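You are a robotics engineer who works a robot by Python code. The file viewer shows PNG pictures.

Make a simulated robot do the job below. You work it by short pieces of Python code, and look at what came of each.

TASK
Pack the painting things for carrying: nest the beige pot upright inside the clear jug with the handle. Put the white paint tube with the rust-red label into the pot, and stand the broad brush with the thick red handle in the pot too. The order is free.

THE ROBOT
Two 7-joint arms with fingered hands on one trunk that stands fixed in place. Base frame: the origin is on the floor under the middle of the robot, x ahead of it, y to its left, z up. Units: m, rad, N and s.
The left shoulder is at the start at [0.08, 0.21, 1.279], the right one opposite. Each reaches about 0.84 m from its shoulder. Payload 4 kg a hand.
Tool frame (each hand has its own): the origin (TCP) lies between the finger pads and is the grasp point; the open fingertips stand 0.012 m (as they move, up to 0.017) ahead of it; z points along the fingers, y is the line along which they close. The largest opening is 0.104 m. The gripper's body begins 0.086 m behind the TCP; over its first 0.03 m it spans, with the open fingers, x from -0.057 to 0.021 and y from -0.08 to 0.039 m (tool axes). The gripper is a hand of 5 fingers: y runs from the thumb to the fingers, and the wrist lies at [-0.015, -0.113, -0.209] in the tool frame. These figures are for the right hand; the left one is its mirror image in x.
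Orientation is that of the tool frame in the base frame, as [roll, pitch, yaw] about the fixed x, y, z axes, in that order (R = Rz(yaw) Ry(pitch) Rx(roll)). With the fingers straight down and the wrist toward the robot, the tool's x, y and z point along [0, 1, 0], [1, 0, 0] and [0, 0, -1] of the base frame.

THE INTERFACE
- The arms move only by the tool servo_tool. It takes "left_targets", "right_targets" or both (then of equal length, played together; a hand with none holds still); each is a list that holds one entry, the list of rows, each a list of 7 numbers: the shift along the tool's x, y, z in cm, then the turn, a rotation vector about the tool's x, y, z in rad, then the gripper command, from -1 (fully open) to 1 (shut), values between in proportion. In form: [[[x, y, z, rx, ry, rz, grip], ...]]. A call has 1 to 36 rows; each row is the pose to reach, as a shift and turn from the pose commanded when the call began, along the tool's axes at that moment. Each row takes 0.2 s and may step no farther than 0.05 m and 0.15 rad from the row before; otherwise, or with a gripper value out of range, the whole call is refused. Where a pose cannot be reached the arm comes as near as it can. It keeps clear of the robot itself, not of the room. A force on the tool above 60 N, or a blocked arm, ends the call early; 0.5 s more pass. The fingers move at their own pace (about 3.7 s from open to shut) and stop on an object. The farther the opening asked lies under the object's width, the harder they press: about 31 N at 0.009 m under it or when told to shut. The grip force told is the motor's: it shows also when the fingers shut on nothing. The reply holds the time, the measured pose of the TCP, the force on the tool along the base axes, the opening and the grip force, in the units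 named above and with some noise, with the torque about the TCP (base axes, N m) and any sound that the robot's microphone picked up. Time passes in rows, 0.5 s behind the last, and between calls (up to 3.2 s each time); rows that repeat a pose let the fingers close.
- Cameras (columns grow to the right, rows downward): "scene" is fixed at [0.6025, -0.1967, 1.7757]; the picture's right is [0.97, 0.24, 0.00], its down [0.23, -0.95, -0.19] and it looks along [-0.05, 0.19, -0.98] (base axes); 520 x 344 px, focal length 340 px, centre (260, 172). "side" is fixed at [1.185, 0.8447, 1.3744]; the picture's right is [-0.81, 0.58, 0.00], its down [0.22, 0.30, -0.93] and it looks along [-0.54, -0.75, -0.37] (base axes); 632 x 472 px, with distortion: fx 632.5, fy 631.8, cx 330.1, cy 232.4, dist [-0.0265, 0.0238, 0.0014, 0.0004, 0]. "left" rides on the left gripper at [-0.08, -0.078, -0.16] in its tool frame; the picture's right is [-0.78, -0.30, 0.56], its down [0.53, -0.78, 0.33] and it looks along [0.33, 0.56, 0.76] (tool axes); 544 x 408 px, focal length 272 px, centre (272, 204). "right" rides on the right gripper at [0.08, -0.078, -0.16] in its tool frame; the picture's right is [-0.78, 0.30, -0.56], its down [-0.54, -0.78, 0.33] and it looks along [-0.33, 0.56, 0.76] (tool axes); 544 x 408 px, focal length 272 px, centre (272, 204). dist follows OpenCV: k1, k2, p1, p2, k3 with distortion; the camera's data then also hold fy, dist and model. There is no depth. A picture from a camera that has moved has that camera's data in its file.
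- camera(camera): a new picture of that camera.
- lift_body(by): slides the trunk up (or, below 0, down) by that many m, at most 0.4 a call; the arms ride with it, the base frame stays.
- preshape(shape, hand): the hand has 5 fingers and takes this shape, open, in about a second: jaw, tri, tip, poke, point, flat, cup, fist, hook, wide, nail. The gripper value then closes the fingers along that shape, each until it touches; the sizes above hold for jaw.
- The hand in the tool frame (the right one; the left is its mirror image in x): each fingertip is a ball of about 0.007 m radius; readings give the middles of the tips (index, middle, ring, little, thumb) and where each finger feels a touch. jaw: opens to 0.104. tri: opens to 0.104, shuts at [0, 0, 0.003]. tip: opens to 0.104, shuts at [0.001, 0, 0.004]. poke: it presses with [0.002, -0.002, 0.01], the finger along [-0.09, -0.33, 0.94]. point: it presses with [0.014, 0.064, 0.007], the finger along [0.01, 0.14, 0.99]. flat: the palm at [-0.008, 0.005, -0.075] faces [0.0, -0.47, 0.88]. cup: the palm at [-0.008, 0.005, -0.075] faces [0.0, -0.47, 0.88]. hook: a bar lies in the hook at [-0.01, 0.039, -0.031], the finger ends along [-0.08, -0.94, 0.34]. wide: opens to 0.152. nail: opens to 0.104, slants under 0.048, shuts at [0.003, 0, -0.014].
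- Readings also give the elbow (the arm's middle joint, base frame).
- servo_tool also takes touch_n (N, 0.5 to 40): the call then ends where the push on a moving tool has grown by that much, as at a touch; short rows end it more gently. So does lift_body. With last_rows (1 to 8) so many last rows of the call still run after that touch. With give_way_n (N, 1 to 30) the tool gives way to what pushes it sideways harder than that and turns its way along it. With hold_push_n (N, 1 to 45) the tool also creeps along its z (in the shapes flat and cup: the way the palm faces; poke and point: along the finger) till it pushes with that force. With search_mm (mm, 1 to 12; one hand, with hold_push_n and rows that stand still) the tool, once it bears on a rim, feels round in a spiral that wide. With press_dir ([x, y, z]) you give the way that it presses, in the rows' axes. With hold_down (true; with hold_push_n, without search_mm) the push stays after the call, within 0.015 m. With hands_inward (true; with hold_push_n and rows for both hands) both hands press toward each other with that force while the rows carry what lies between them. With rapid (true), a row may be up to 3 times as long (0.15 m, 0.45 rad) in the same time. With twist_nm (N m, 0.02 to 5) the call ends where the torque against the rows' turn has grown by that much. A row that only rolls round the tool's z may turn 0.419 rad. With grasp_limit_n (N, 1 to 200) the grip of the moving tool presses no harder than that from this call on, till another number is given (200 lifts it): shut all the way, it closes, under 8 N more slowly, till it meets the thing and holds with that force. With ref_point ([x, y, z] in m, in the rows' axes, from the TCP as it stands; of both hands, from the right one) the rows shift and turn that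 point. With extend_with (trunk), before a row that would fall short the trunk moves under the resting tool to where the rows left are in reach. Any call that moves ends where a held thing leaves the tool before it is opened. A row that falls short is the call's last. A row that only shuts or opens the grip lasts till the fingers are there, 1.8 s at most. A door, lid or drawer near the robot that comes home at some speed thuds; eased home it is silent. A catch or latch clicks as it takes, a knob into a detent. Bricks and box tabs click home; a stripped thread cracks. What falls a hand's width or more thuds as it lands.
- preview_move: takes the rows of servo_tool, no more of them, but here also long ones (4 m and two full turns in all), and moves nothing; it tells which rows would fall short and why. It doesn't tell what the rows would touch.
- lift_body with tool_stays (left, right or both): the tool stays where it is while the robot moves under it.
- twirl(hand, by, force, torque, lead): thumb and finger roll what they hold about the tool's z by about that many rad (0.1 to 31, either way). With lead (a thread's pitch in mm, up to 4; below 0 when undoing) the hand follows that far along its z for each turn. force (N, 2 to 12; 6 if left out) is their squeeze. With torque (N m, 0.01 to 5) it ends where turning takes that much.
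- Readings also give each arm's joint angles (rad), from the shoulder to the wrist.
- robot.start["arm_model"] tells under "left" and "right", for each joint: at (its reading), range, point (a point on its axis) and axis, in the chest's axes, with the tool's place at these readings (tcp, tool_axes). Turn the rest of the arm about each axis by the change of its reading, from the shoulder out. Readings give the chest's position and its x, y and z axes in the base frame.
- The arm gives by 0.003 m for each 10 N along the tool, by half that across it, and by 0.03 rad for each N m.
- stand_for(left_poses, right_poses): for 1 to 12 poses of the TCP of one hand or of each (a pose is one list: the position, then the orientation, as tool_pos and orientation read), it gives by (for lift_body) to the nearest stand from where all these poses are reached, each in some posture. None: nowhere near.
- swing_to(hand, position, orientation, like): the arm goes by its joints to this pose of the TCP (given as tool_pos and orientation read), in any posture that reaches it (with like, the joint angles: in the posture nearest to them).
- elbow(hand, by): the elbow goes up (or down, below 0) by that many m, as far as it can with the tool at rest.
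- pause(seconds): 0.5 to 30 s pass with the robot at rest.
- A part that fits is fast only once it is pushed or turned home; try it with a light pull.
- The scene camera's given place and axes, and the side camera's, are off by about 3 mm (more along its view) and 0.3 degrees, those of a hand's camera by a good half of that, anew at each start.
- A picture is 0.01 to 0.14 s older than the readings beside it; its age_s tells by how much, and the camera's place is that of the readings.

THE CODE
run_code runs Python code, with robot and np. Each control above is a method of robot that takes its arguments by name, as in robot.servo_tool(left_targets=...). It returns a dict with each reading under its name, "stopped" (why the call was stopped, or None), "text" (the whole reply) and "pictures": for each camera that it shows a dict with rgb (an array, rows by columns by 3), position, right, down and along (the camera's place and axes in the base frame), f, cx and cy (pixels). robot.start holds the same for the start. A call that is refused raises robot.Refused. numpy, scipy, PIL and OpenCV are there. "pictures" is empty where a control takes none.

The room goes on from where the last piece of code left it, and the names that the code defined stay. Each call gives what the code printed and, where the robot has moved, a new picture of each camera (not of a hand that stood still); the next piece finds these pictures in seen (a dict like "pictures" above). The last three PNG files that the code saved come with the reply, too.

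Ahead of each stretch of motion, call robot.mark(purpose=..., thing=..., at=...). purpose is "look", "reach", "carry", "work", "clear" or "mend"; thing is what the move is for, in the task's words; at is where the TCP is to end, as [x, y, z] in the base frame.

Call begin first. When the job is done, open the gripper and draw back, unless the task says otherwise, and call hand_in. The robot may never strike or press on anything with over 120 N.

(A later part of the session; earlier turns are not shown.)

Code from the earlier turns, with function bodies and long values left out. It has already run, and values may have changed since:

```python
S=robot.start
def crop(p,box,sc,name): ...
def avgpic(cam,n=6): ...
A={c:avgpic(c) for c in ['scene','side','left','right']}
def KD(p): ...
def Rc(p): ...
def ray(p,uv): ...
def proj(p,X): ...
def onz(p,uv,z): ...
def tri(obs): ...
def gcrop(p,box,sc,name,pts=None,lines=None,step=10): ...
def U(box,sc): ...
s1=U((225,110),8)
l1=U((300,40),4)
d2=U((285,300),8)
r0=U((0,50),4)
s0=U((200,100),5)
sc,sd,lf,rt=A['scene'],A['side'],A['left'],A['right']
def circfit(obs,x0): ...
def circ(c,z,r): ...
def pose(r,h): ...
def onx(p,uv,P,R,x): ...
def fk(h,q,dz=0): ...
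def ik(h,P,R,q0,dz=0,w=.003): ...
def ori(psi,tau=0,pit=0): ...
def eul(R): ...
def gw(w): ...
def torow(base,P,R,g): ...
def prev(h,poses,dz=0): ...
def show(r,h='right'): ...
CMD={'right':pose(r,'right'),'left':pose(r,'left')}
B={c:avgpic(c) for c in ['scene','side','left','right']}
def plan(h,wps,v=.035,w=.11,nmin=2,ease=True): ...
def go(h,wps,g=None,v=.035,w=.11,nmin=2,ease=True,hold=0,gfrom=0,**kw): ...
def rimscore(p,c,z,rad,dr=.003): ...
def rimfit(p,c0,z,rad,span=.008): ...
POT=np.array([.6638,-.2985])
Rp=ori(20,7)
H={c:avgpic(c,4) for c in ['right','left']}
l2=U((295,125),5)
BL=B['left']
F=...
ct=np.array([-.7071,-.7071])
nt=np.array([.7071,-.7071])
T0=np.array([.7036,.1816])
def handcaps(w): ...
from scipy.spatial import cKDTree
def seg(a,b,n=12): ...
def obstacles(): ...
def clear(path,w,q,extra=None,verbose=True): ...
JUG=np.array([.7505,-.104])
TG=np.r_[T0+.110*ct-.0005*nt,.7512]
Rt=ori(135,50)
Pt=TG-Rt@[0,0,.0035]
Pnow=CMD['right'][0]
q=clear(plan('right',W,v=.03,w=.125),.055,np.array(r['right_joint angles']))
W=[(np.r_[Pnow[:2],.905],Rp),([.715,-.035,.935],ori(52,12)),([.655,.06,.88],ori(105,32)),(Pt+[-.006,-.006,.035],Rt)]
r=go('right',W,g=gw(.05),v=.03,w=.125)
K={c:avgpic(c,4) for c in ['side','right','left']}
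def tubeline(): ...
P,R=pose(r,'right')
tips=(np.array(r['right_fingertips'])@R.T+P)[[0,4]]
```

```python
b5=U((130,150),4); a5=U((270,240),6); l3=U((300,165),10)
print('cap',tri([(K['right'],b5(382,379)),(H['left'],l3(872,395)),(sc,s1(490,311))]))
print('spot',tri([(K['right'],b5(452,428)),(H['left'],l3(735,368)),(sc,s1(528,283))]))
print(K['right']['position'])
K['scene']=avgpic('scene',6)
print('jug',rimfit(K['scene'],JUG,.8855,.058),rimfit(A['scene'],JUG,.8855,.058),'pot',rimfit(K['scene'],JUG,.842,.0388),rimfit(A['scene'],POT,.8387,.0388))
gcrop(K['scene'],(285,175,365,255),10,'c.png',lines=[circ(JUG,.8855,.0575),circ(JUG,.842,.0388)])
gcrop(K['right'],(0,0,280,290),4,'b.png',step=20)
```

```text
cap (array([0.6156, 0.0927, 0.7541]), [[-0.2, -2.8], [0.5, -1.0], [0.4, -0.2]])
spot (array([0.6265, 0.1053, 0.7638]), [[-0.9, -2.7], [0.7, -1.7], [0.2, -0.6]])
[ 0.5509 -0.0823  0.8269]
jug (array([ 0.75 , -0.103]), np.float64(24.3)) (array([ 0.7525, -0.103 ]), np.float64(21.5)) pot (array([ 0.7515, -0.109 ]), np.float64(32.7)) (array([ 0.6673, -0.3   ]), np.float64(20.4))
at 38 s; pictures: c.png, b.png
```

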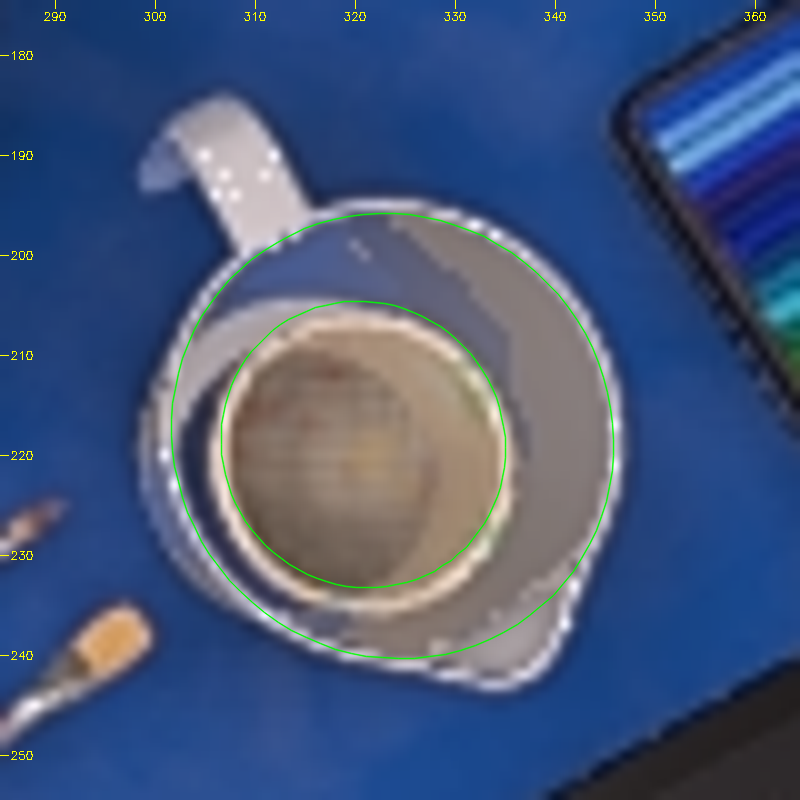

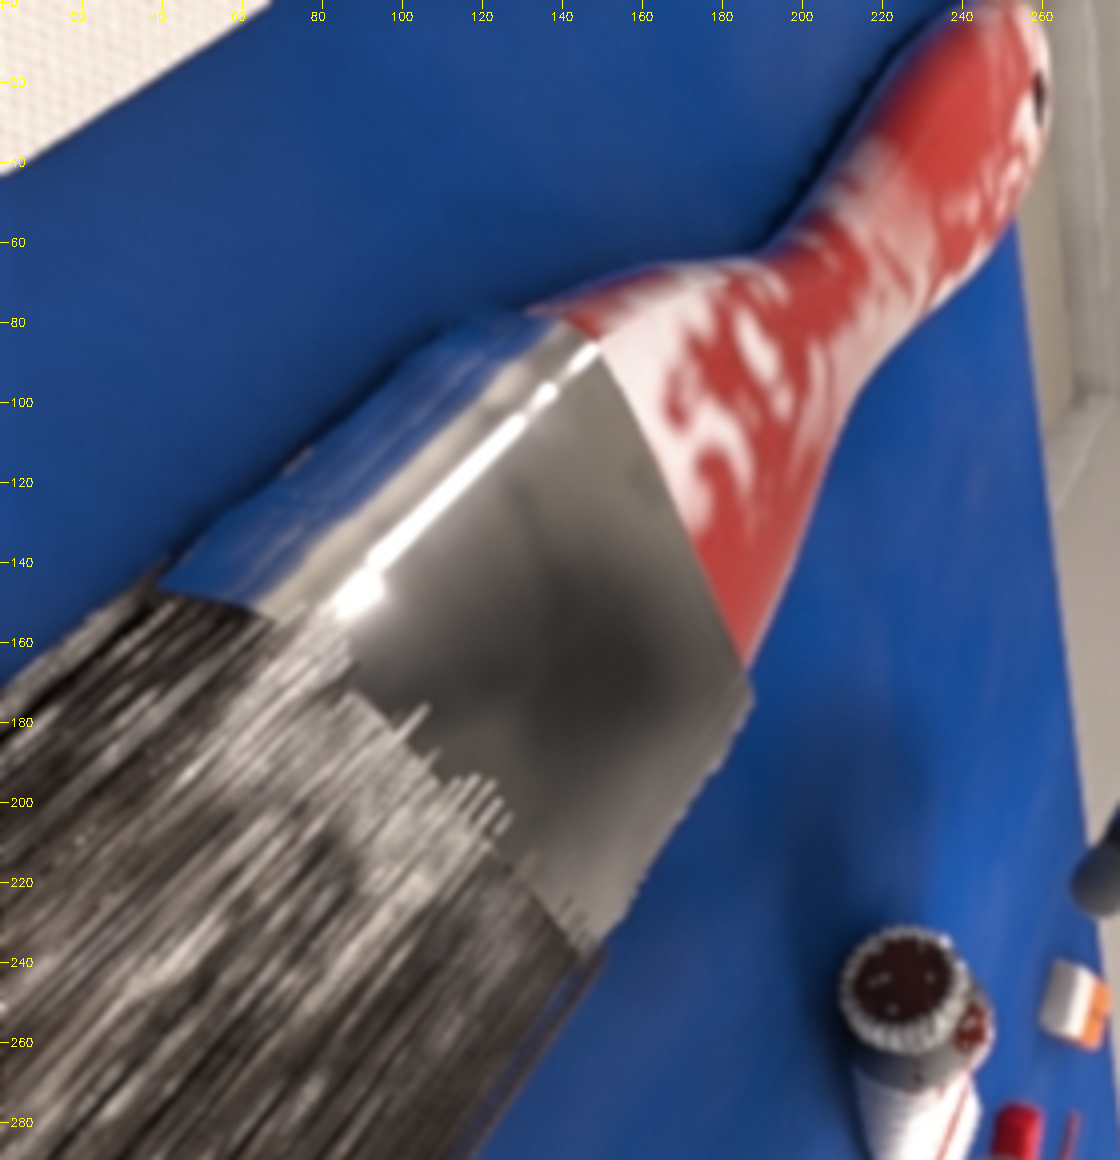

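```python
JUG=np.array([.7502,-.1032]); POT=np.array([.7515,-.1088])
TG=np.array([.6266,.1030,.7528]); Pt=TG-Rt@[-.0003,-.0006,.0035]
robot.mark(purpose='reach',thing='white paint tube with the rust-red label',at=Pt.tolist())
r=go('right',[(Pt,Rt)],g=gw(.04),v=.009,ease=False,touch_n=4)
if r['stopped'] is None: r=go('right',[CMD['right']],g=1,nmin=1,ease=False,grasp_limit_n=22)
K={c:avgpic(c,3) for c in ['side','right','left']}
gcrop(K['right'],(170,170,350,350),5,'b.png',step=20)
gcrop(K['side'],(290,300,400,420),8,'a.png')
gcrop(K['left'],(300,135,450,250),7,'c.png')
```

```text
t 40.1 stop None
  tool_pos [0.6235, 0.1008, 0.752]
  orientation [-3.136, 0.874, -2.349]
  wrist_force [0.3, -0.1, -0.6]
  ft_torque [-0.02, 0.03, -0.02]
  width 0.0404
  gripper_force 0.1
  fingertips [[-0.0007, 0.0274, 0.0032], [-0.0089, -0.0034, -0.0471], [-0.0248, -0.0067, -0.0549], [-0.0358, -0.0088, -0.061], [0.0003, -0.0278, 0.003]]
  joint angles [-0.056, 0.981, -0.595, 0.616, 1.496, -1.203, -2.52]
  right_elbow: [0.3189, -0.2047, 0.896]
  right joints allow a turn about the tool's z of: [1.745, -1.222]
  chest position: [0.004, 0.0007, 1.0802]
  rows 4 err mm [-0.6 -0.6 -2.8]
t 42.2 stop None
  tool_pos [0.6234, 0.1007, 0.7516]
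  orientation [-3.136, 0.871, -2.35]
  wrist_force [1.1, 0.3, -0.4]
  ft_torque [-0.04, -0.01, -0.01]
  width 0.0133
  gripper_force 22.1
  fingertips [[0.0009, 0.0111, 0.0037], [-0.0095, -0.0044, -0.0525], [-0.0247, -0.0069, -0.0595], [-0.036, -0.007, -0.0662], [0.0005, -0.0117, 0.0022]]
  joint angles [-0.056, 0.981, -0.595, 0.616, 1.496, -1.203, -2.519]
  right_mean force: [-0.19, 0.01, 0.18]
  right_touch: [[-0.0007, 0.0112, 0.0021], -, -, -, [0.0002, -0.0088, -0.0014]]
  right_elbow: [0.3189, -0.2047, 0.896]
  right joints allow a turn about the tool's z of: [1.745, -1.222]
  chest position: [0.004, 0.0007, 1.0802]
  rows 1 err mm [-0.7 -0.7 -3.2]
at 42 s; pictures: scene, right, side, b.png, a.png, c.png
```

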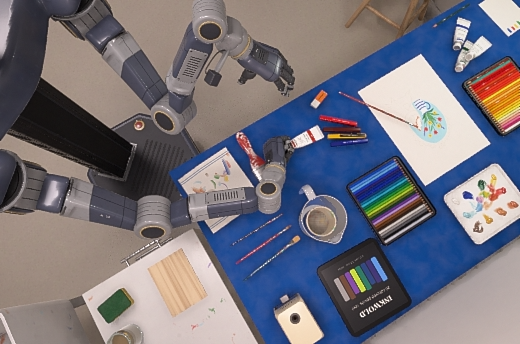

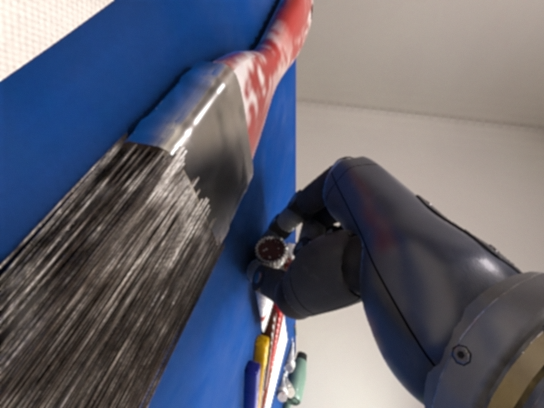

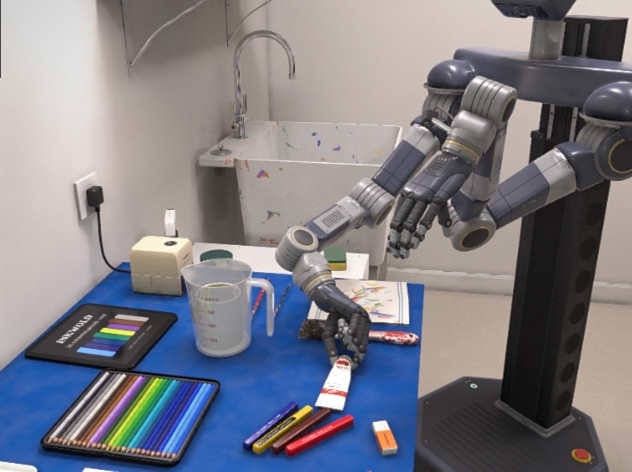

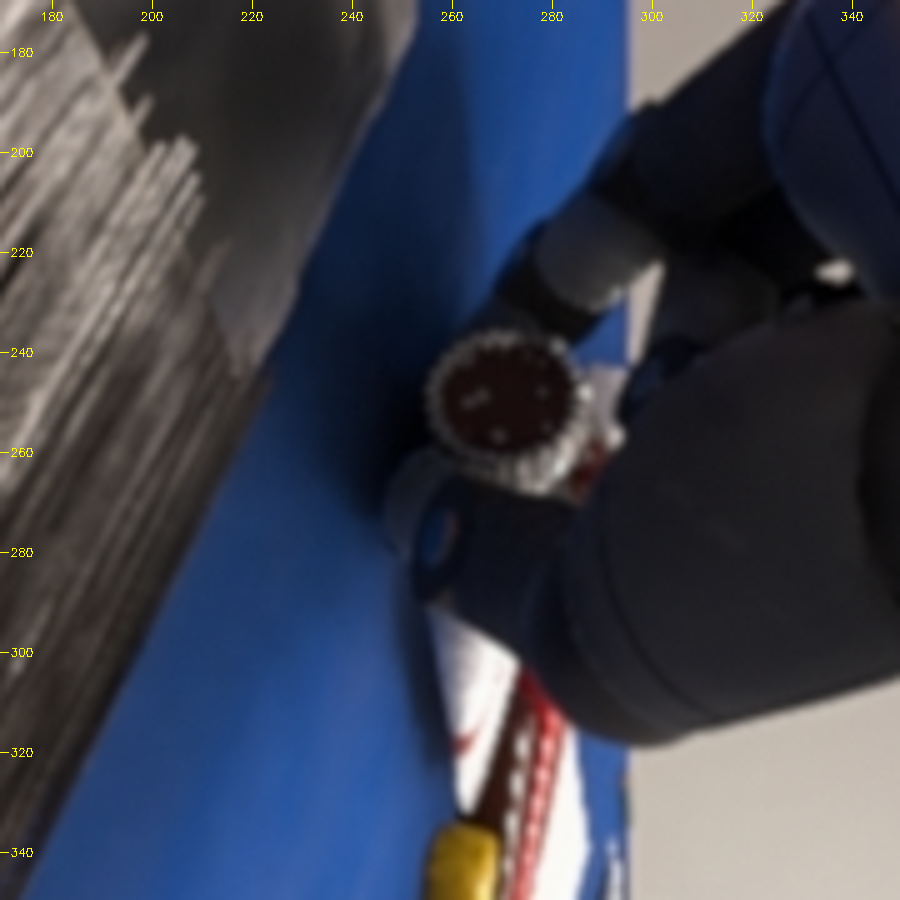

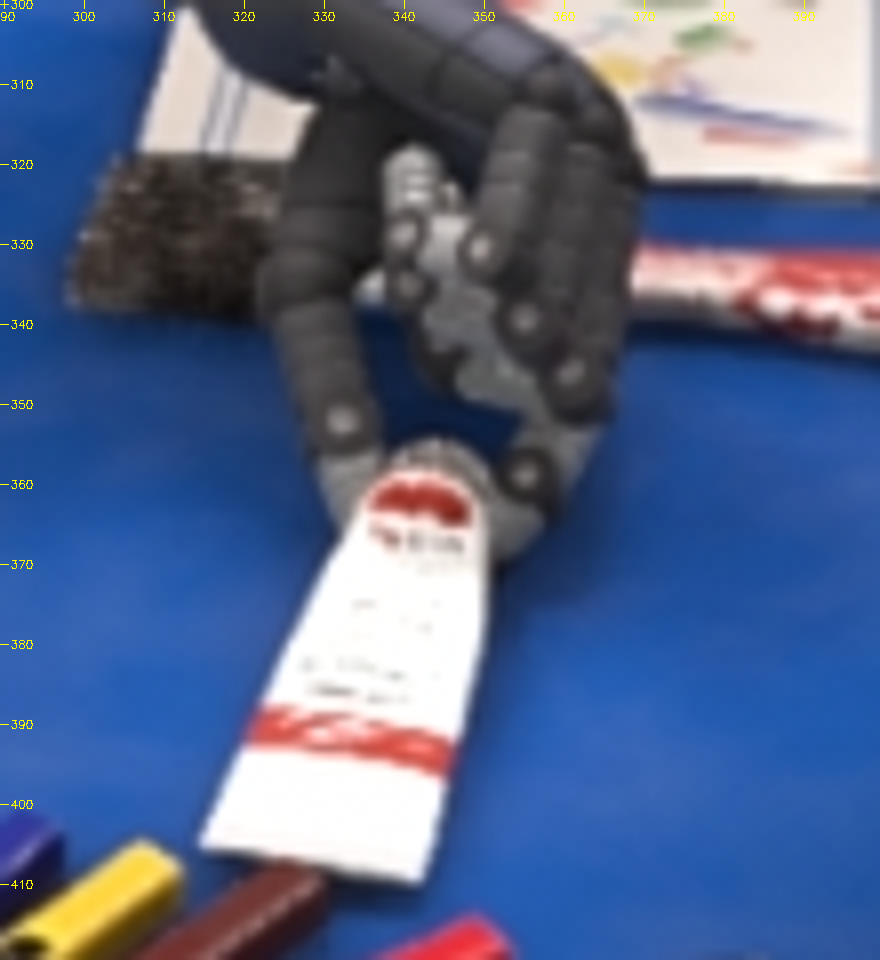

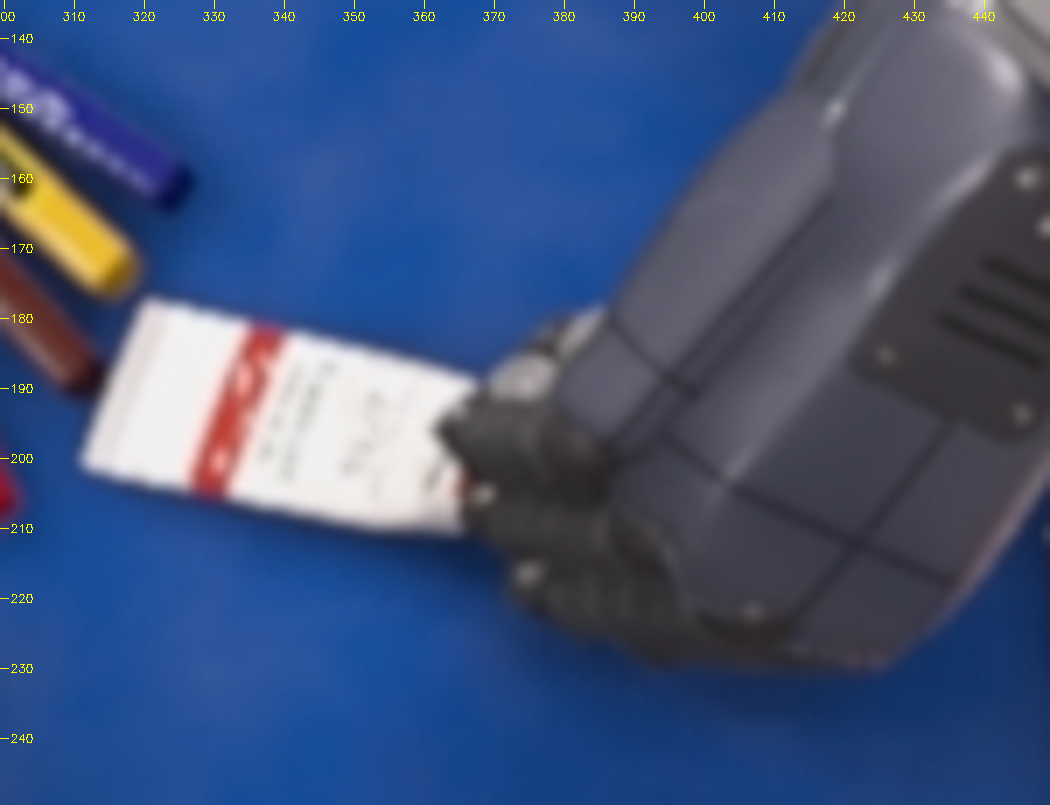

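```python
a6=U((290,300),8); l6=U((300,135),7); P,R=pose(r,'right')
t1,e1=tri([(K['side'],a6(424,883)+[.8,.2]),(K['left'],l6(80,463)+[0,-.5])]); t2,e2=tri([(K['side'],a6(200,845)+[.8,.2]),(K['left'],l6(145,297)+[0,-.5])]); print(t1,e1,t2,e2)
cap=np.array([.6156,.0927,.754])
TT={k:R.T@(v-P) for k,v in dict(t1=t1,t2=t2,cap=cap).items()}; print(TT)
def tubeheld(TT):
    tm=(TT['t1']+TT['t2'])/2; ax=(TT['cap']-tm); Ln=np.linalg.norm(ax); ax/=Ln; wv=(TT['t1']-TT['t2']); wv/=np.linalg.norm(wv); o=[]
    for s,w,t in [(0,.0228,.001),(.02,.022,.003),(.037,.0213,.006),(.06,.02,.009),(.078,.0198,.011),(.09,.017,.013),(.098,.0145,.0135),(.115,.011,.011)]:
        for sg in(-1,0,1): o.append(np.r_[tm+ax*s+sg*wv*(w-t),t])
    return np.array(o),tm,ax
ex,tm,ax=tubeheld(TT); print(tm,ax,np.degrees(np.arctan2(ax[0],-ax[2])))
pott=cKDTree(np.vstack([circ(POT,z,.037) for z in np.linspace(.748,.842,30)]+[circ(POT,.842,.0405)])); jt=obstacles()['jug']; hc,nm=handcaps(.035)
for psi in(10,-10,-30):
  for tau in(-22,-26,-30):
    Rr=ori(psi,tau,3); xx=np.array([-np.sin(np.radians(psi)),np.cos(np.radians(psi))]); a=Rr@ax
    sh=Rr@(tm+ax*.092); Pz=.748+.003-(Rr@tm)[2]; Pxy=POT+.0205*xx-sh[:2]; Pq=np.r_[Pxy,Pz]
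    X=hc[:,:3]@Rr.T+Pq; d=jt.query(X)[0]-hc[:,3]; d2_=pott.query(X)[0]-hc[:,3]; d3=pott.query(ex[:,:3]@Rr.T+Pq)[0]-ex[:,3]
    print(psi,tau,Pq.round(3),'axis',a.round(2),'tail',((Rr@tm+Pq)[:2]-POT).round(3),'jug',d.min().round(4),nm[d.argmin()],'pot',d2_.min().round(4),nm[d2_.argmin()],'tube-pot',d3.min().round(4))
```

```text
[0.695  0.1946 0.7467] [[-0.3, -0.1], [-0.1, 0.3]] [0.7248 0.1604 0.7479] [[-0.3, -0.1], [-0.1, 0.3]]
{'t1': array([-0.07168519,  0.01556175,  0.09266523]), 't2': array([-0.0704188 , -0.02969107,  0.08955095]), 'cap': array([ 0.00536013, -0.00012866, -0.0100922 ])}
[-0.071052   -0.00706466  0.09110809] [ 0.60168114  0.05461517 -0.79686698] 37.05493710093863
10 -22 [ 0.75  -0.08   0.862] axis [0.06 0.27 0.96] tail [-0.009 -0.005] jug 0.0056 index pot 0.0071 index tube-pot 0.0017
10 -26 [ 0.75  -0.082  0.864] axis [0.07 0.21 0.98] tail [-0.01   0.001] jug 0.002 little pot 0.0092 index tube-pot 0.0024
10 -30 [ 0.75  -0.083  0.865] axis [0.08 0.14 0.99] tail [-0.011  0.007] jug -0.0017 little pot 0.0108 index tube-pot 0.0032
-10 -22 [ 0.76  -0.081  0.862] axis [0.15 0.24 0.96] tail [-0.01  -0.002] jug 0.0037 index pot 0.0071 index tube-pot 0.0017
-10 -26 [ 0.759 -0.083  0.864] axis [0.14 0.17 0.98] tail [-0.009  0.005] jug 0.0018 little pot 0.0092 index tube-pot 0.0024
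-10 -30 [ 0.759 -0.085  0.865] axis [0.13 0.1  0.99] tail [-0.008  0.011] jug -0.0022 little pot 0.0108 index tube-pot 0.0032
-30 -22 [ 0.768 -0.086  0.862] axis [0.22 0.17 0.96] tail [-0.01   0.002] jug 0.0018 index pot 0.0071 index tube-pot 0.0017
-30 -26 [ 0.768 -0.087  0.864] axis [0.19 0.11 0.98] tail [-0.007  0.007] jug 0.0019 little pot 0.0092 index tube-pot 0.0024
-30 -30 [ 0.767 -0.089  0.865] axis [0.15 0.05 0.99] tail [-0.004  0.013] jug -0.0019 little pot 0.0108 index tube-pot 0.0032
at 42 s; pictures: none, as the robot has not moved
```

```python
Ri=ori(8,-25,-3); xx=np.array([-np.sin(np.radians(8)),np.cos(np.radians(8))])
Pi=np.r_[POT+.0205*xx-(Ri@(tm+ax*.092))[:2],.751-(Ri@tm)[2]]; print(Pi,Ri@ax)
Pc=CMD['right'][0]
W=[(Pc+[-.002,-.004,.04],Rt),([.66,.04,.94],ori(90,22)),([.715,-.04,1.018],ori(35,-12,-2)),(np.r_[Pi[:2],1.012],Ri)]
q=clear(plan('right',W,v=.03,w=.125),.02,np.array(r['right_joint angles']),extra=ex)
```

```text
[ 0.74855143 -0.08174147  0.86381527] [-0.0256214   0.20698633  0.97800828]
0 [0.623 0.101 0.764] [-0.05  0.98 -0.6   0.65  1.49 -1.21 -2.48] 0.000  jug 0.042(wrist) handle 0.052(wrist) table 0.012(held) left 0.124(little)
1 [0.622 0.099 0.782] [-0.03  0.99 -0.61  0.71  1.48 -1.23 -2.42] 0.000  jug 0.048(wrist) handle 0.055(wrist) table 0.030(held) left 0.111(little)
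2 [0.622 0.096 0.805] [-0.01  1.01 -0.61  0.76  1.47 -1.26 -2.36] 0.000  jug 0.059(wrist) handle 0.060(wrist) table 0.053(held) left 0.096(little)
3 [0.624 0.091 0.825] [ 0.01  1.03 -0.62  0.82  1.44 -1.27 -2.24] 0.000  jug 0.076(wrist) handle 0.070(wrist) table 0.073(held) left 0.083(little)
4 [0.627 0.085 0.846] [ 0.03  1.06 -0.63  0.88  1.39 -1.27 -2.08] 0.000  jug 0.098(wrist) handle 0.076(thumb) table 0.092(held) left 0.074(little)
5 [0.632 0.079 0.865] [ 0.03  1.09 -0.65  0.92  1.34 -1.27 -1.9 ] 0.000  jug 0.113(wrist) handle 0.076(thumb) table 0.104(held) left 0.066(ring)
6 [0.637 0.071 0.883] [ 0.03  1.14 -0.66  0.94  1.27 -1.28 -1.7 ] 0.000  jug 0.113(thumb) handle 0.076(thumb) table 0.113(held) left 0.063(ring)
7 [0.643 0.063 0.899] [ 0.03  1.2  -0.68  0.94  1.22 -1.3  -1.52] 0.000  jug 0.110(thumb) handle 0.073(held) table 0.121(held) left 0.060(middle)
8 [0.649 0.056 0.914] [ 0.01  1.26 -0.68  0.91  1.17 -1.32 -1.35] 0.000  jug 0.092(held) handle 0.061(held) table 0.128(held) left 0.063(middle)
9 [0.655 0.048 0.928] [ 0.    1.32 -0.69  0.86  1.14 -1.34 -1.22] 0.000  jug 0.074(held) handle 0.051(held) table 0.135(held) left 0.068(index)
10 [0.66 0.04 0.94] [-0.01  1.36 -0.68  0.82  1.12 -1.36 -1.12] 0.000  jug 0.057(held) handle 0.044(held) table 0.141(held) left 0.075(index)
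11 [0.665 0.033 0.95 ] [-0.01  1.4  -0.67  0.78  1.12 -1.38 -1.04] 0.000  jug 0.042(held) handle 0.040(held) table 0.147(held) left 0.084(index)
12 [0.67  0.025 0.961] [-0.01  1.43 -0.66  0.73  1.11 -1.39 -0.95] 0.000  jug 0.029(held) handle 0.040(held) table 0.152(held) left 0.096(index)
13 [0.675 0.018 0.972] [-0.01  1.47 -0.65  0.68  1.11 -1.4  -0.87] 0.000  jug 0.019(held) handle 0.037(held) table 0.157(held) left 0.104(cam)
14 [0.68  0.01  0.982] [-0.02  1.51 -0.63  0.62  1.1  -1.41 -0.79] 0.000  jug 0.016(held) handle 0.032(held) table 0.162(held) left 0.105(cam)
15 [0.685 0.003 0.991] [-0.02  1.55 -0.62  0.56  1.1  -1.41 -0.71] 0.000  jug 0.021(held) handle 0.031(held) table 0.166(held) left 0.110(cam)
16 [ 0.69  -0.005  1.   ] [-0.02  1.58 -0.61  0.5   1.09 -1.41 -0.63] 0.000  jug 0.023(held) handle 0.035(held) table 0.170(held) left 0.118(cam)
17 [ 0.696 -0.013  1.007] [-0.02  1.62 -0.6   0.44  1.09 -1.41 -0.56] 0.000  jug 0.026(held) handle 0.039(held) table 0.172(held) left 0.129(cam)
18 [ 0.702 -0.021  1.012] [-0.02  1.64 -0.6   0.39  1.08 -1.4  -0.48] 0.000  jug 0.027(held) handle 0.041(held) table 0.174(held) left 0.140(cam)
19 [ 0.707 -0.03   1.016] [-0.01  1.66 -0.59  0.35  1.08 -1.39 -0.41] 0.000  jug 0.030(held) handle 0.045(held) table 0.174(held) left 0.153(cam)
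20 [ 0.713 -0.038  1.018] [-0.    1.67 -0.59  0.33  1.07 -1.37 -0.33] 0.000  jug 0.034(held) handle 0.048(held) table 0.174(held) left 0.165(cam)
21 [ 0.72  -0.046  1.018] [ 0.01  1.67 -0.59  0.33  1.06 -1.36 -0.25] 0.000  jug 0.038(held) handle 0.051(held) table 0.172(held) left 0.176(cam)
22 [ 0.727 -0.055  1.018] [ 0.03  1.65 -0.59  0.36  1.05 -1.33 -0.16] 0.000  jug 0.038(held) handle 0.054(held) table 0.169(held) left 0.188(cam)
23 [ 0.734 -0.064  1.017] [ 0.06  1.62 -0.58  0.4   1.03 -1.31 -0.05] 0.000  jug 0.037(held) handle 0.055(held) table 0.167(held) left 0.199(cam)
24 [ 0.741 -0.073  1.015] [ 0.1   1.59 -0.58  0.46  1.01 -1.28  0.07] 0.000  jug 0.036(held) handle 0.055(held) table 0.163(held) left 0.211(cam)
25 [ 0.746 -0.079  1.013] [ 0.12  1.56 -0.58  0.5   0.99 -1.25  0.15] 0.000  jug 0.036(held) handle 0.056(held) table 0.160(held) left 0.218(cam)
26 [ 0.749 -0.082  1.012] [ 0.13  1.55 -0.58  0.53  0.98 -1.24  0.19] 0.000  jug 0.036(held) handle 0.056(held) table 0.159(held) left 0.221(cam)
at 42 s; pictures: none, as the robot has not moved
```

```python
robot.mark(purpose='carry',thing='white paint tube with the rust-red label',at=[.63,.08,.865])
r=go('right',[(Pc+[-.002,-.004,.04],Rt),([.63,.08,.865],ori(120,41))],v=.025,w=.11)
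K={c:avgpic(c,2) for c in ['side','left']}; P,R=pose(r,'right')
pts=np.array([R@v+P for v in TT.values()])
gcrop(K['side'],(260,220,420,380),5,'a.png',pts=pts,step=20)
```

```text
t 44.0 stop None
  tool_pos [0.6306, 0.0805, 0.8625]
  orientation [-3.137, 0.723, -2.611]
  wrist_force [0.8, 1.0, -1.1]
  ft_torque [0.0, 0.01, -0.01]
  width 0.0127
  gripper_force 22.1
  fingertips [[0.0009, 0.0111, 0.0037], [-0.0082, -0.0019, -0.0577], [-0.025, -0.0043, -0.066], [-0.0366, -0.0061, -0.0709], [0.0005, -0.0117, 0.0022]]
  joint angles [0.045, 1.087, -0.681, 0.965, 1.311, -1.241, -1.834]
  right_touch: [[0.0002, 0.0113, 0.0017], -, -, -, [0.0007, -0.0093, -0.0008]]
  right_elbow: [0.3369, -0.2329, 0.9271]
  right joints allow a turn about the tool's z of: [2.094, -1.745]
  chest position: [0.0031, 0.0007, 1.0797]
  rows 7 err mm [ 0.6  0.5 -2.5]
at 44 s; pictures: scene, right, side, a.png
```

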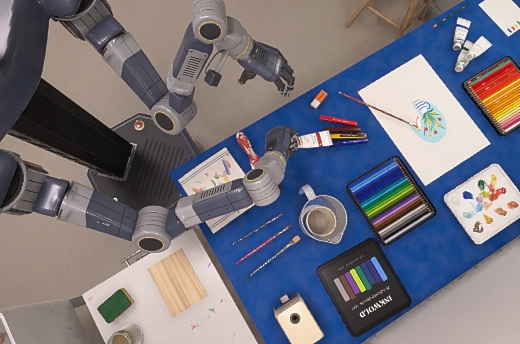

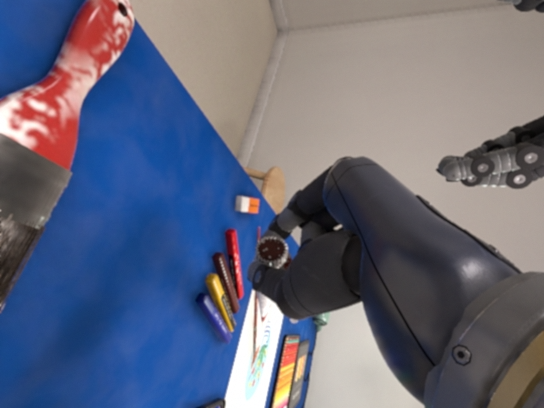

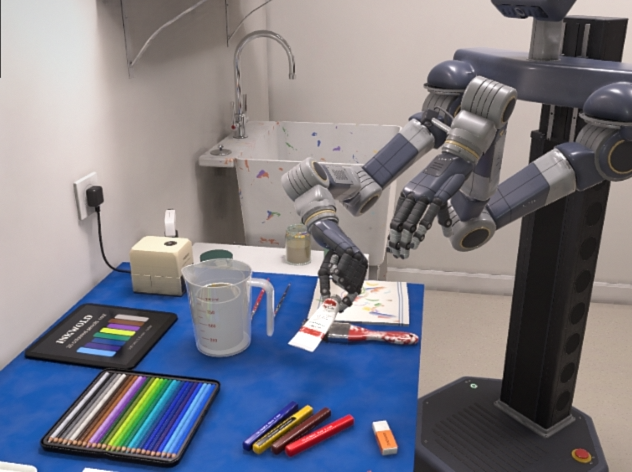

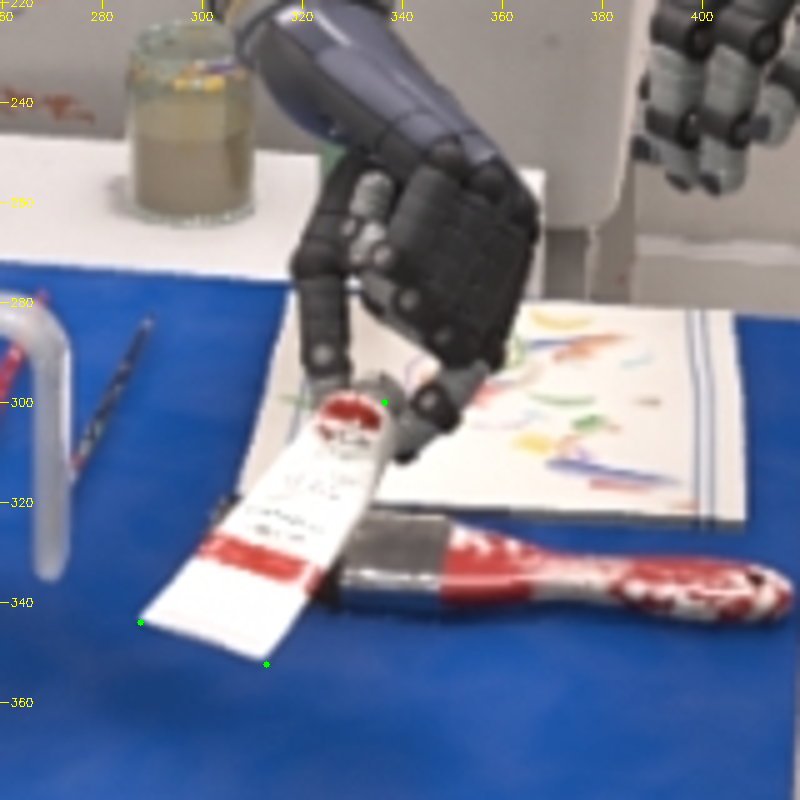

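```python
W=[([.655,.04,.96],ori(88,22)),([.712,-.04,1.02],ori(35,-12,-2)),(np.r_[Pi[:2]+[0,-.002],1.003],Ri)]
robot.mark(purpose='carry',thing='white paint tube with the rust-red label',at=W[-1][0].tolist())
r=go('right',W,v=.03,w=.125)
K={c:avgpic(c,3) for c in ['side','left','right']}; P,R=pose(r,'right')
pts=np.array([R@v+P for v in TT.values()]); print(pts)
L=[circ(JUG,.8855,.0578),circ(POT,.842,.0388)]
gcrop(K['side'],(150,150,300,310),6,'a.png',pts=pts,step=20,lines=L)
gcrop(K['right'],(160,200,360,400),4,'b.png',pts=pts,step=20,lines=L)
```

```text
t 48.4 stop None
  tool_pos [0.7502, -0.0847, 1.0008]
  orientation [3.082, -0.434, 1.738]
  wrist_force [-0.4, -1.2, -0.3]
  ft_torque [0.01, -0.01, 0.0]
  width 0.0133
  gripper_force 22.8
  fingertips [[0.0005, 0.0107, 0.003], [-0.0082, -0.0019, -0.0577], [-0.025, -0.0043, -0.066], [-0.0366, -0.0061, -0.0709], [-0.002, -0.011, 0.0016]]
  joint angles [0.14, 1.525, -0.595, 0.548, 0.986, -1.229, 0.19]
  right_touch: [[0.0005, 0.0098, -0.002], -, -, -, [-0.002, -0.0092, -0.0035]]
  right_elbow: [0.3755, -0.2655, 1.0489]
  right joints allow a turn about the tool's z of: [0.873, -0.524]
  chest position: [0.0038, 0.0001, 1.0787]
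  rows 20 err mm [ 1.6 -1.  -2.2]
[[ 0.77537506 -0.10735841  0.88757194]
 [ 0.73048738 -0.11394568  0.88847973]
 [ 0.74937581 -0.08420004  1.01218731]]
at 48 s; pictures: scene, right, side, a.png, b.png
```

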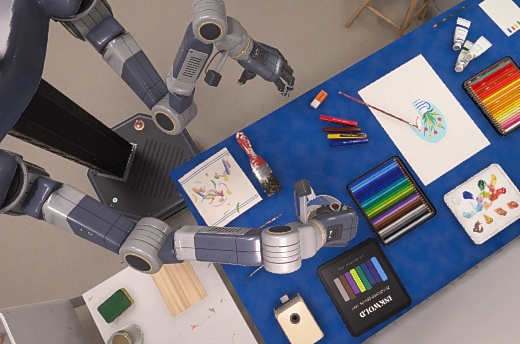

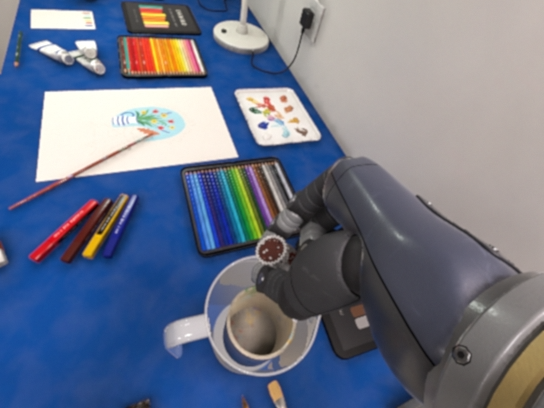

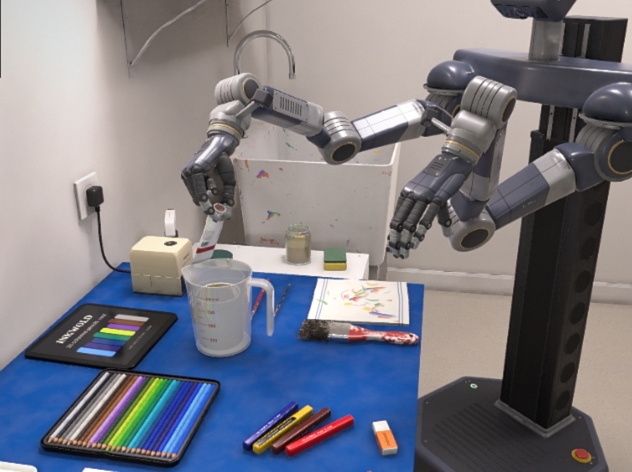

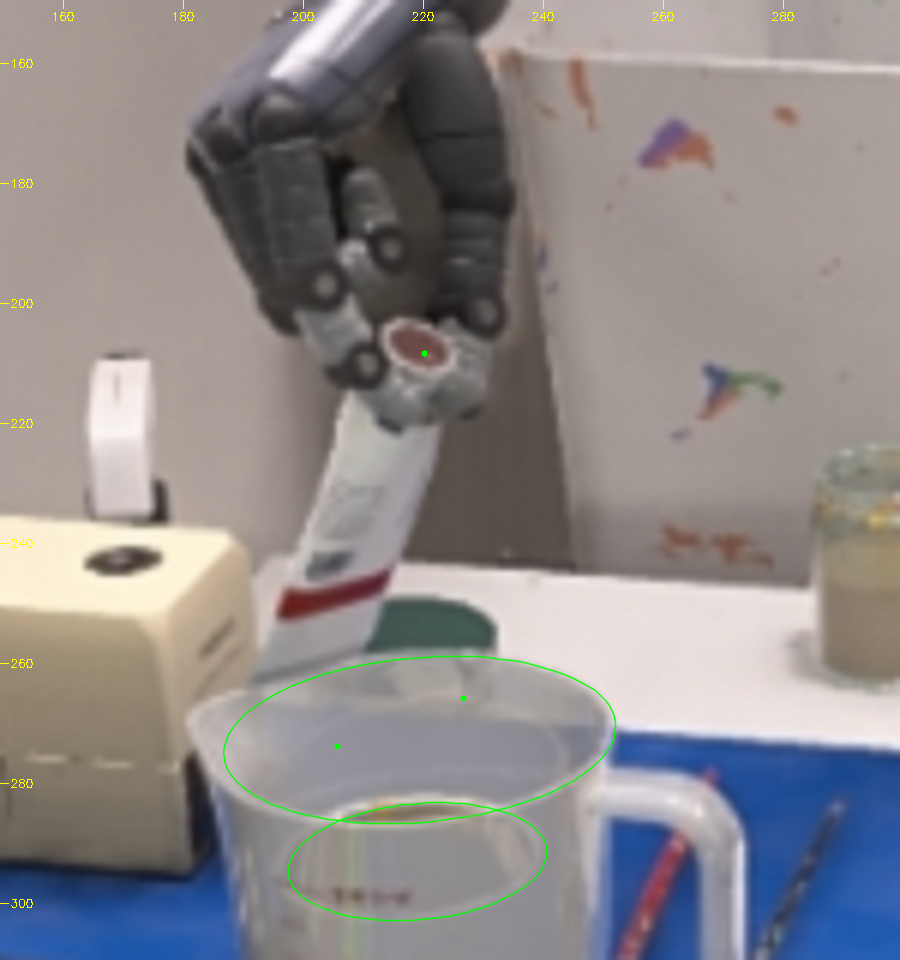

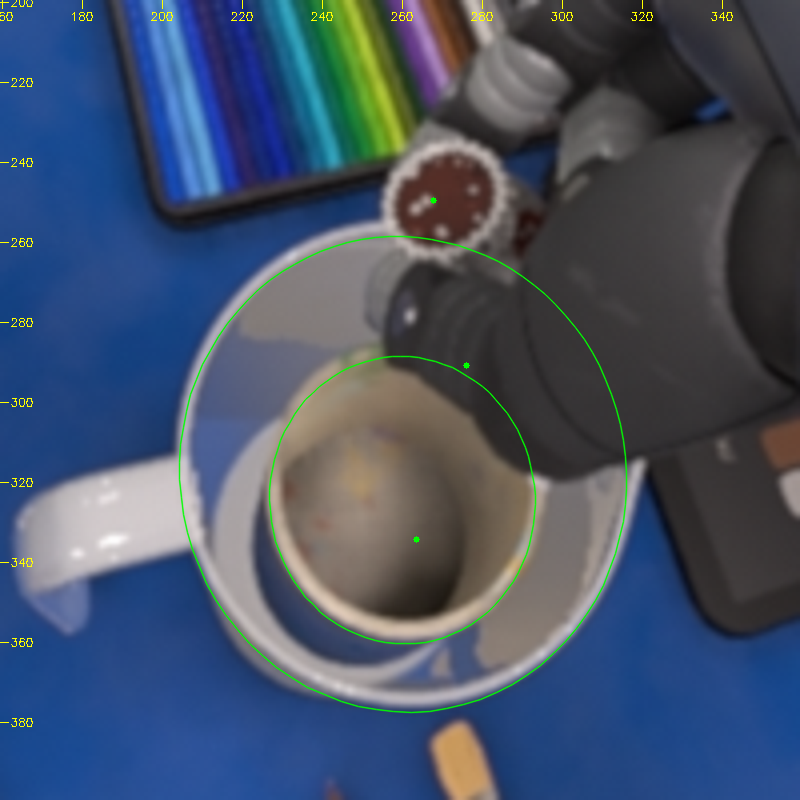

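```python
a7=U((150,150),6); b7=U((160,200),4)
cap,e=tri([(K['side'],a7(417,345)+[.5,.5]),(K['right'],b7(443,195)+[0,1])]); print(cap,e)
def onsph(p,uv,c,rad):
    o,d=ray(p,uv); b=d@(c-o); D=b*b-((c-o)@(c-o)-rad*rad); return [(o+d*(b+s*np.sqrt(max(D,0)))).round(4) for s in(-1,1)]
Lc=np.linalg.norm(TT['t1']-TT['cap']),np.linalg.norm(TT['t2']-TT['cap']); print(Lc)
c1=onsph(K['side'],a7(251,685)+[.5,.5],cap,.128); c2=onsph(K['side'],a7(362,650)+[.5,.5],cap,.128); print(c1,c2,np.linalg.norm(c1[1]-c2[1]),np.linalg.norm(c1[0]-c2[0]))
gcrop(K['side'],(175,190,245,280),12,'a.png')
gcrop(K['left'],(380,0,544,130),6,'b.png',pts=[c1[1],c2[1]])
gcrop(avgpic('scene',3),(285,175,375,265),9,'c.png',pts=[c1[1],c2[1]]); print(proj(K['left'],[c1[1],c2[1]]))
```

```text
[ 0.7498 -0.0857  1.0134] [[0.1, 0.0], [0.1, -0.1]]
(np.float64(0.12938802108387001), np.float64(0.12862791298936632))
[array([ 0.8386, -0.0108,  0.9596]), array([ 0.7895, -0.132 ,  0.9009])] [array([0.8182, 0.0149, 0.9737]), array([ 0.7491, -0.1415,  0.8982])] 0.041589662177036246 0.03571358285022659
[[458.48457818 -70.41281883]
 [494.49460127 -66.9283061 ]]
at 48 s; pictures: a.png, b.png, c.png
```

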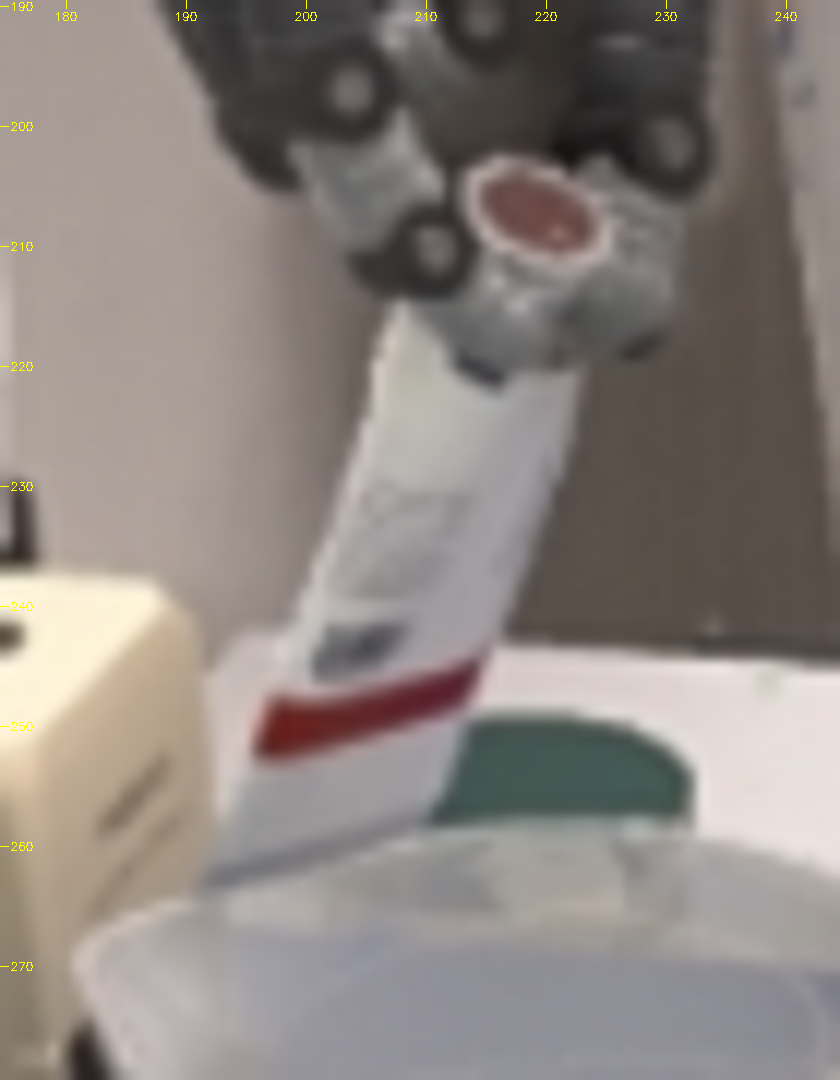

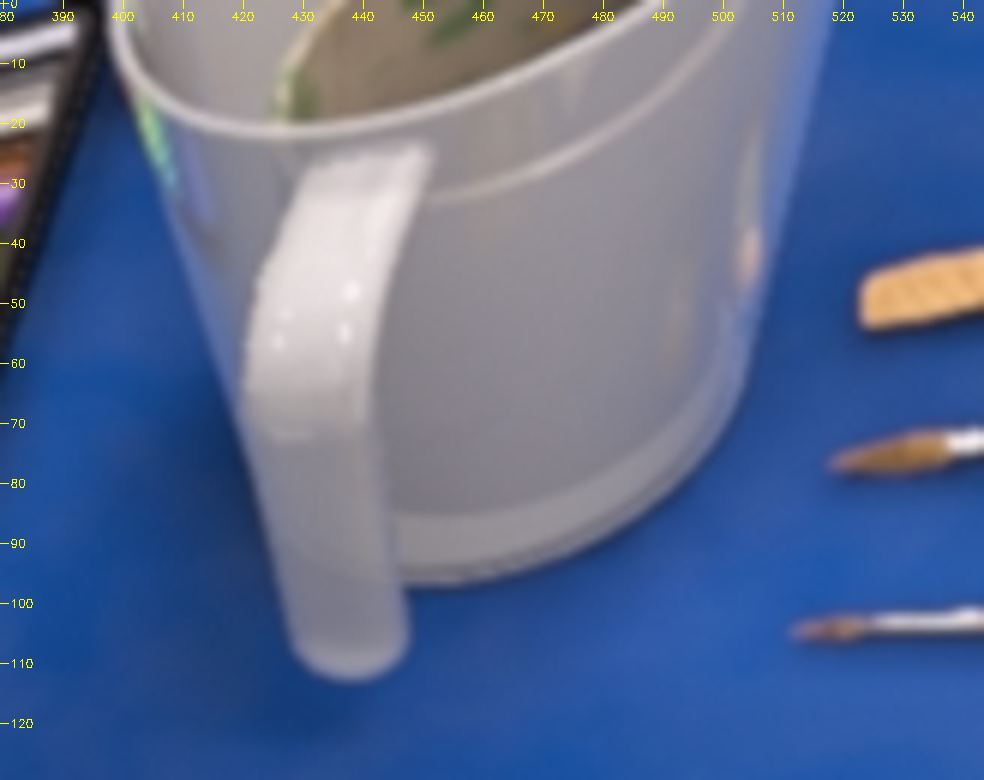

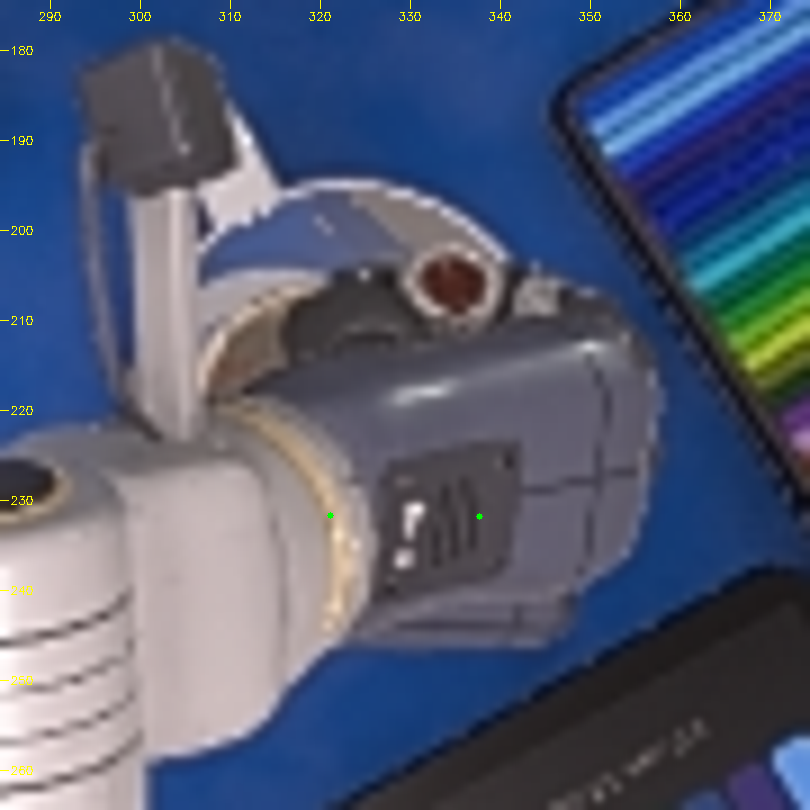

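```python
m=(c1[1]+c2[1])/2; wv=(c1[1]-c2[1]); wv/=np.linalg.norm(wv)
TT={k:R.T@(v-P) for k,v in dict(t1=m+.0228*wv,t2=m-.0228*wv,cap=cap).items()}
ex,tm,ax=tubeheld(TT); print(ax,np.degrees(np.arctan2(ax[0],-ax[2])))
qn=np.array(r['right_joint angles']); hc,nm=handcaps(.033)
for psi,pit in((8,-6),(0,-8),(-10,-9)):
  for tau in(-28,-32,-36):
    Rr=ori(psi,tau,pit); best=None
    for drop in np.arange(.002,.03,.002):
      for dx in np.arange(-.012,.0121,.002):
        for dy in np.arange(.016,.04,.002):
          Pq=np.r_[POT+[dx,dy],.748+drop-(Rr@tm)[2]]
          X=hc[:,:3]@Rr.T+Pq; d=jt.query(X)[0]-hc[:,3]; d3=pott.query(ex[:,:3]@Rr.T+Pq)[0]-ex[:,3]
          sc_=min(d.min()-.003,d3.min()-.0005)
          if sc_>0 and(best is None or sc_>best[0]): best=(sc_,drop,Pq,nm[d.argmin()])
      if best: break
    q,e=ik('right',best[2],Rr,qn,-.2)
    print(psi,pit,tau,'drop',round(best[1],3),best[2].round(4),best[3],'axis',(Rr@ax).round(2),'tail',((Rr@tm+best[2])[:2]-POT).round(3),'elbow',q[3].round(2),round(e,4))
```

```text
[ 0.76405886 -0.04674254 -0.64345101] 49.89764367500565
8 -6 -28 drop 0.006 [ 0.7455 -0.0768  0.8573] thumb axis [-0.19  0.35  0.92] tail [ 0.018 -0.014] elbow 0.67 0.0
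8 -6 -32 drop 0.008 [ 0.7435 -0.0768  0.8624] little axis [-0.19  0.28  0.94] tail [ 0.015 -0.006] elbow 0.66 0.0
8 -6 -36 drop 0.012 [ 0.7435 -0.0748  0.869 ] little axis [-0.18  0.22  0.96] tail [0.014 0.003] elbow 0.63 0.0
0 -8 -28 drop 0.014 [ 0.7475 -0.0788  0.8646] thumb axis [-0.18  0.37  0.91] tail [ 0.017 -0.019] elbow 0.82 0.0001
0 -8 -32 drop 0.012 [ 0.7475 -0.0768  0.8658] thumb axis [-0.18  0.31  0.93] tail [ 0.017 -0.009] elbow 0.81 0.0
0 -8 -36 drop 0.012 [ 0.7475 -0.0748  0.8683] little axis [-0.18  0.24  0.95] tail [0.017 0.   ] elbow 0.8 0.0
-10 -9 -28 drop 0.016 [ 0.7515 -0.0788  0.8663] thumb axis [-0.12  0.4   0.91] tail [ 0.014 -0.022] elbow 0.92 0.0001
-10 -9 -32 drop 0.012 [ 0.7535 -0.0748  0.8654] thumb axis [-0.14  0.34  0.93] tail [ 0.017 -0.011] elbow 0.91 0.0001
-10 -9 -36 drop 0.014 [ 0.7515 -0.0768  0.87  ] little axis [-0.15  0.27  0.95] tail [ 0.017 -0.005] elbow 0.93 0.0001
at 48 s; pictures: none, as the robot has not moved
```

```python
for psi,pit in((8,0),(0,4),(-8,6)):
  for tau in(-30,-33,-36):
    Rr=ori(psi,tau,pit); best=None
    for drop in np.arange(.002,.03,.002):
      for dx in np.arange(-.012,.0121,.002):
        for dy in np.arange(.016,.04,.002):
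          Pq=np.r_[POT+[dx,dy],.748+drop-(Rr@tm)[2]]
          X=hc[:,:3]@Rr.T+Pq; d=jt.query(X)[0]-hc[:,3]; d3=pott.query(ex[:,:3]@Rr.T+Pq)[0]-ex[:,3]
          sc_=min(d.min()-.003,d3.min()-.0005)
          if sc_>0 and(best is None or sc_>best[0]): best=(sc_,drop,Pq,nm[d.argmin()])
      if best: break
    q,e=ik('right',best[2],Rr,qn,-.2)
    print(psi,pit,tau,'drop',round(best[1],3),best[2].round(4),best[3],'axis',(Rr@ax).round(2),'tail',((Rr@tm+best[2])[:2]-POT).round(3),'elbow',q[3].round(2),round(e,4))
```

```text
8 0 -30 drop 0.006 [ 0.7455 -0.0748  0.8601] little axis [-0.09  0.33  0.94] tail [ 0.006 -0.01 ] elbow 0.5 0.0
8 0 -33 drop 0.008 [ 0.7415 -0.0748  0.8643] little axis [-0.09  0.28  0.96] tail [ 0.001 -0.004] elbow 0.53 0.0
8 0 -36 drop 0.012 [ 0.7435 -0.0748  0.8703] little axis [-0.08  0.23  0.97] tail [0.003 0.002] elbow 0.49 0.0
0 4 -30 drop 0.006 [ 0.7455 -0.0748  0.8603] little axis [0.02 0.34 0.94] tail [-0.007 -0.011] elbow 0.56 0.0
0 4 -33 drop 0.008 [ 0.7495 -0.0728  0.8645] little axis [0.02 0.29 0.96] tail [-0.004 -0.003] elbow 0.52 0.0
0 4 -36 drop 0.012 [ 0.7495 -0.0728  0.8704] little axis [0.02 0.24 0.97] tail [-0.004  0.002] elbow 0.52 0.0
-8 6 -30 drop 0.008 [ 0.7515 -0.0748  0.8622] little axis [0.1  0.33 0.94] tail [-0.011 -0.01 ] elbow 0.58 0.0
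-8 6 -33 drop 0.01 [ 0.7555 -0.0728  0.8664] little axis [0.09 0.28 0.96] tail [-0.007 -0.002] elbow 0.56 0.0
-8 6 -36 drop 0.014 [ 0.7535 -0.0728  0.8723] little axis [0.09 0.23 0.97] tail [-0.008  0.003] elbow 0.6 0.0
at 48 s; pictures: none, as the robot has not moved
```

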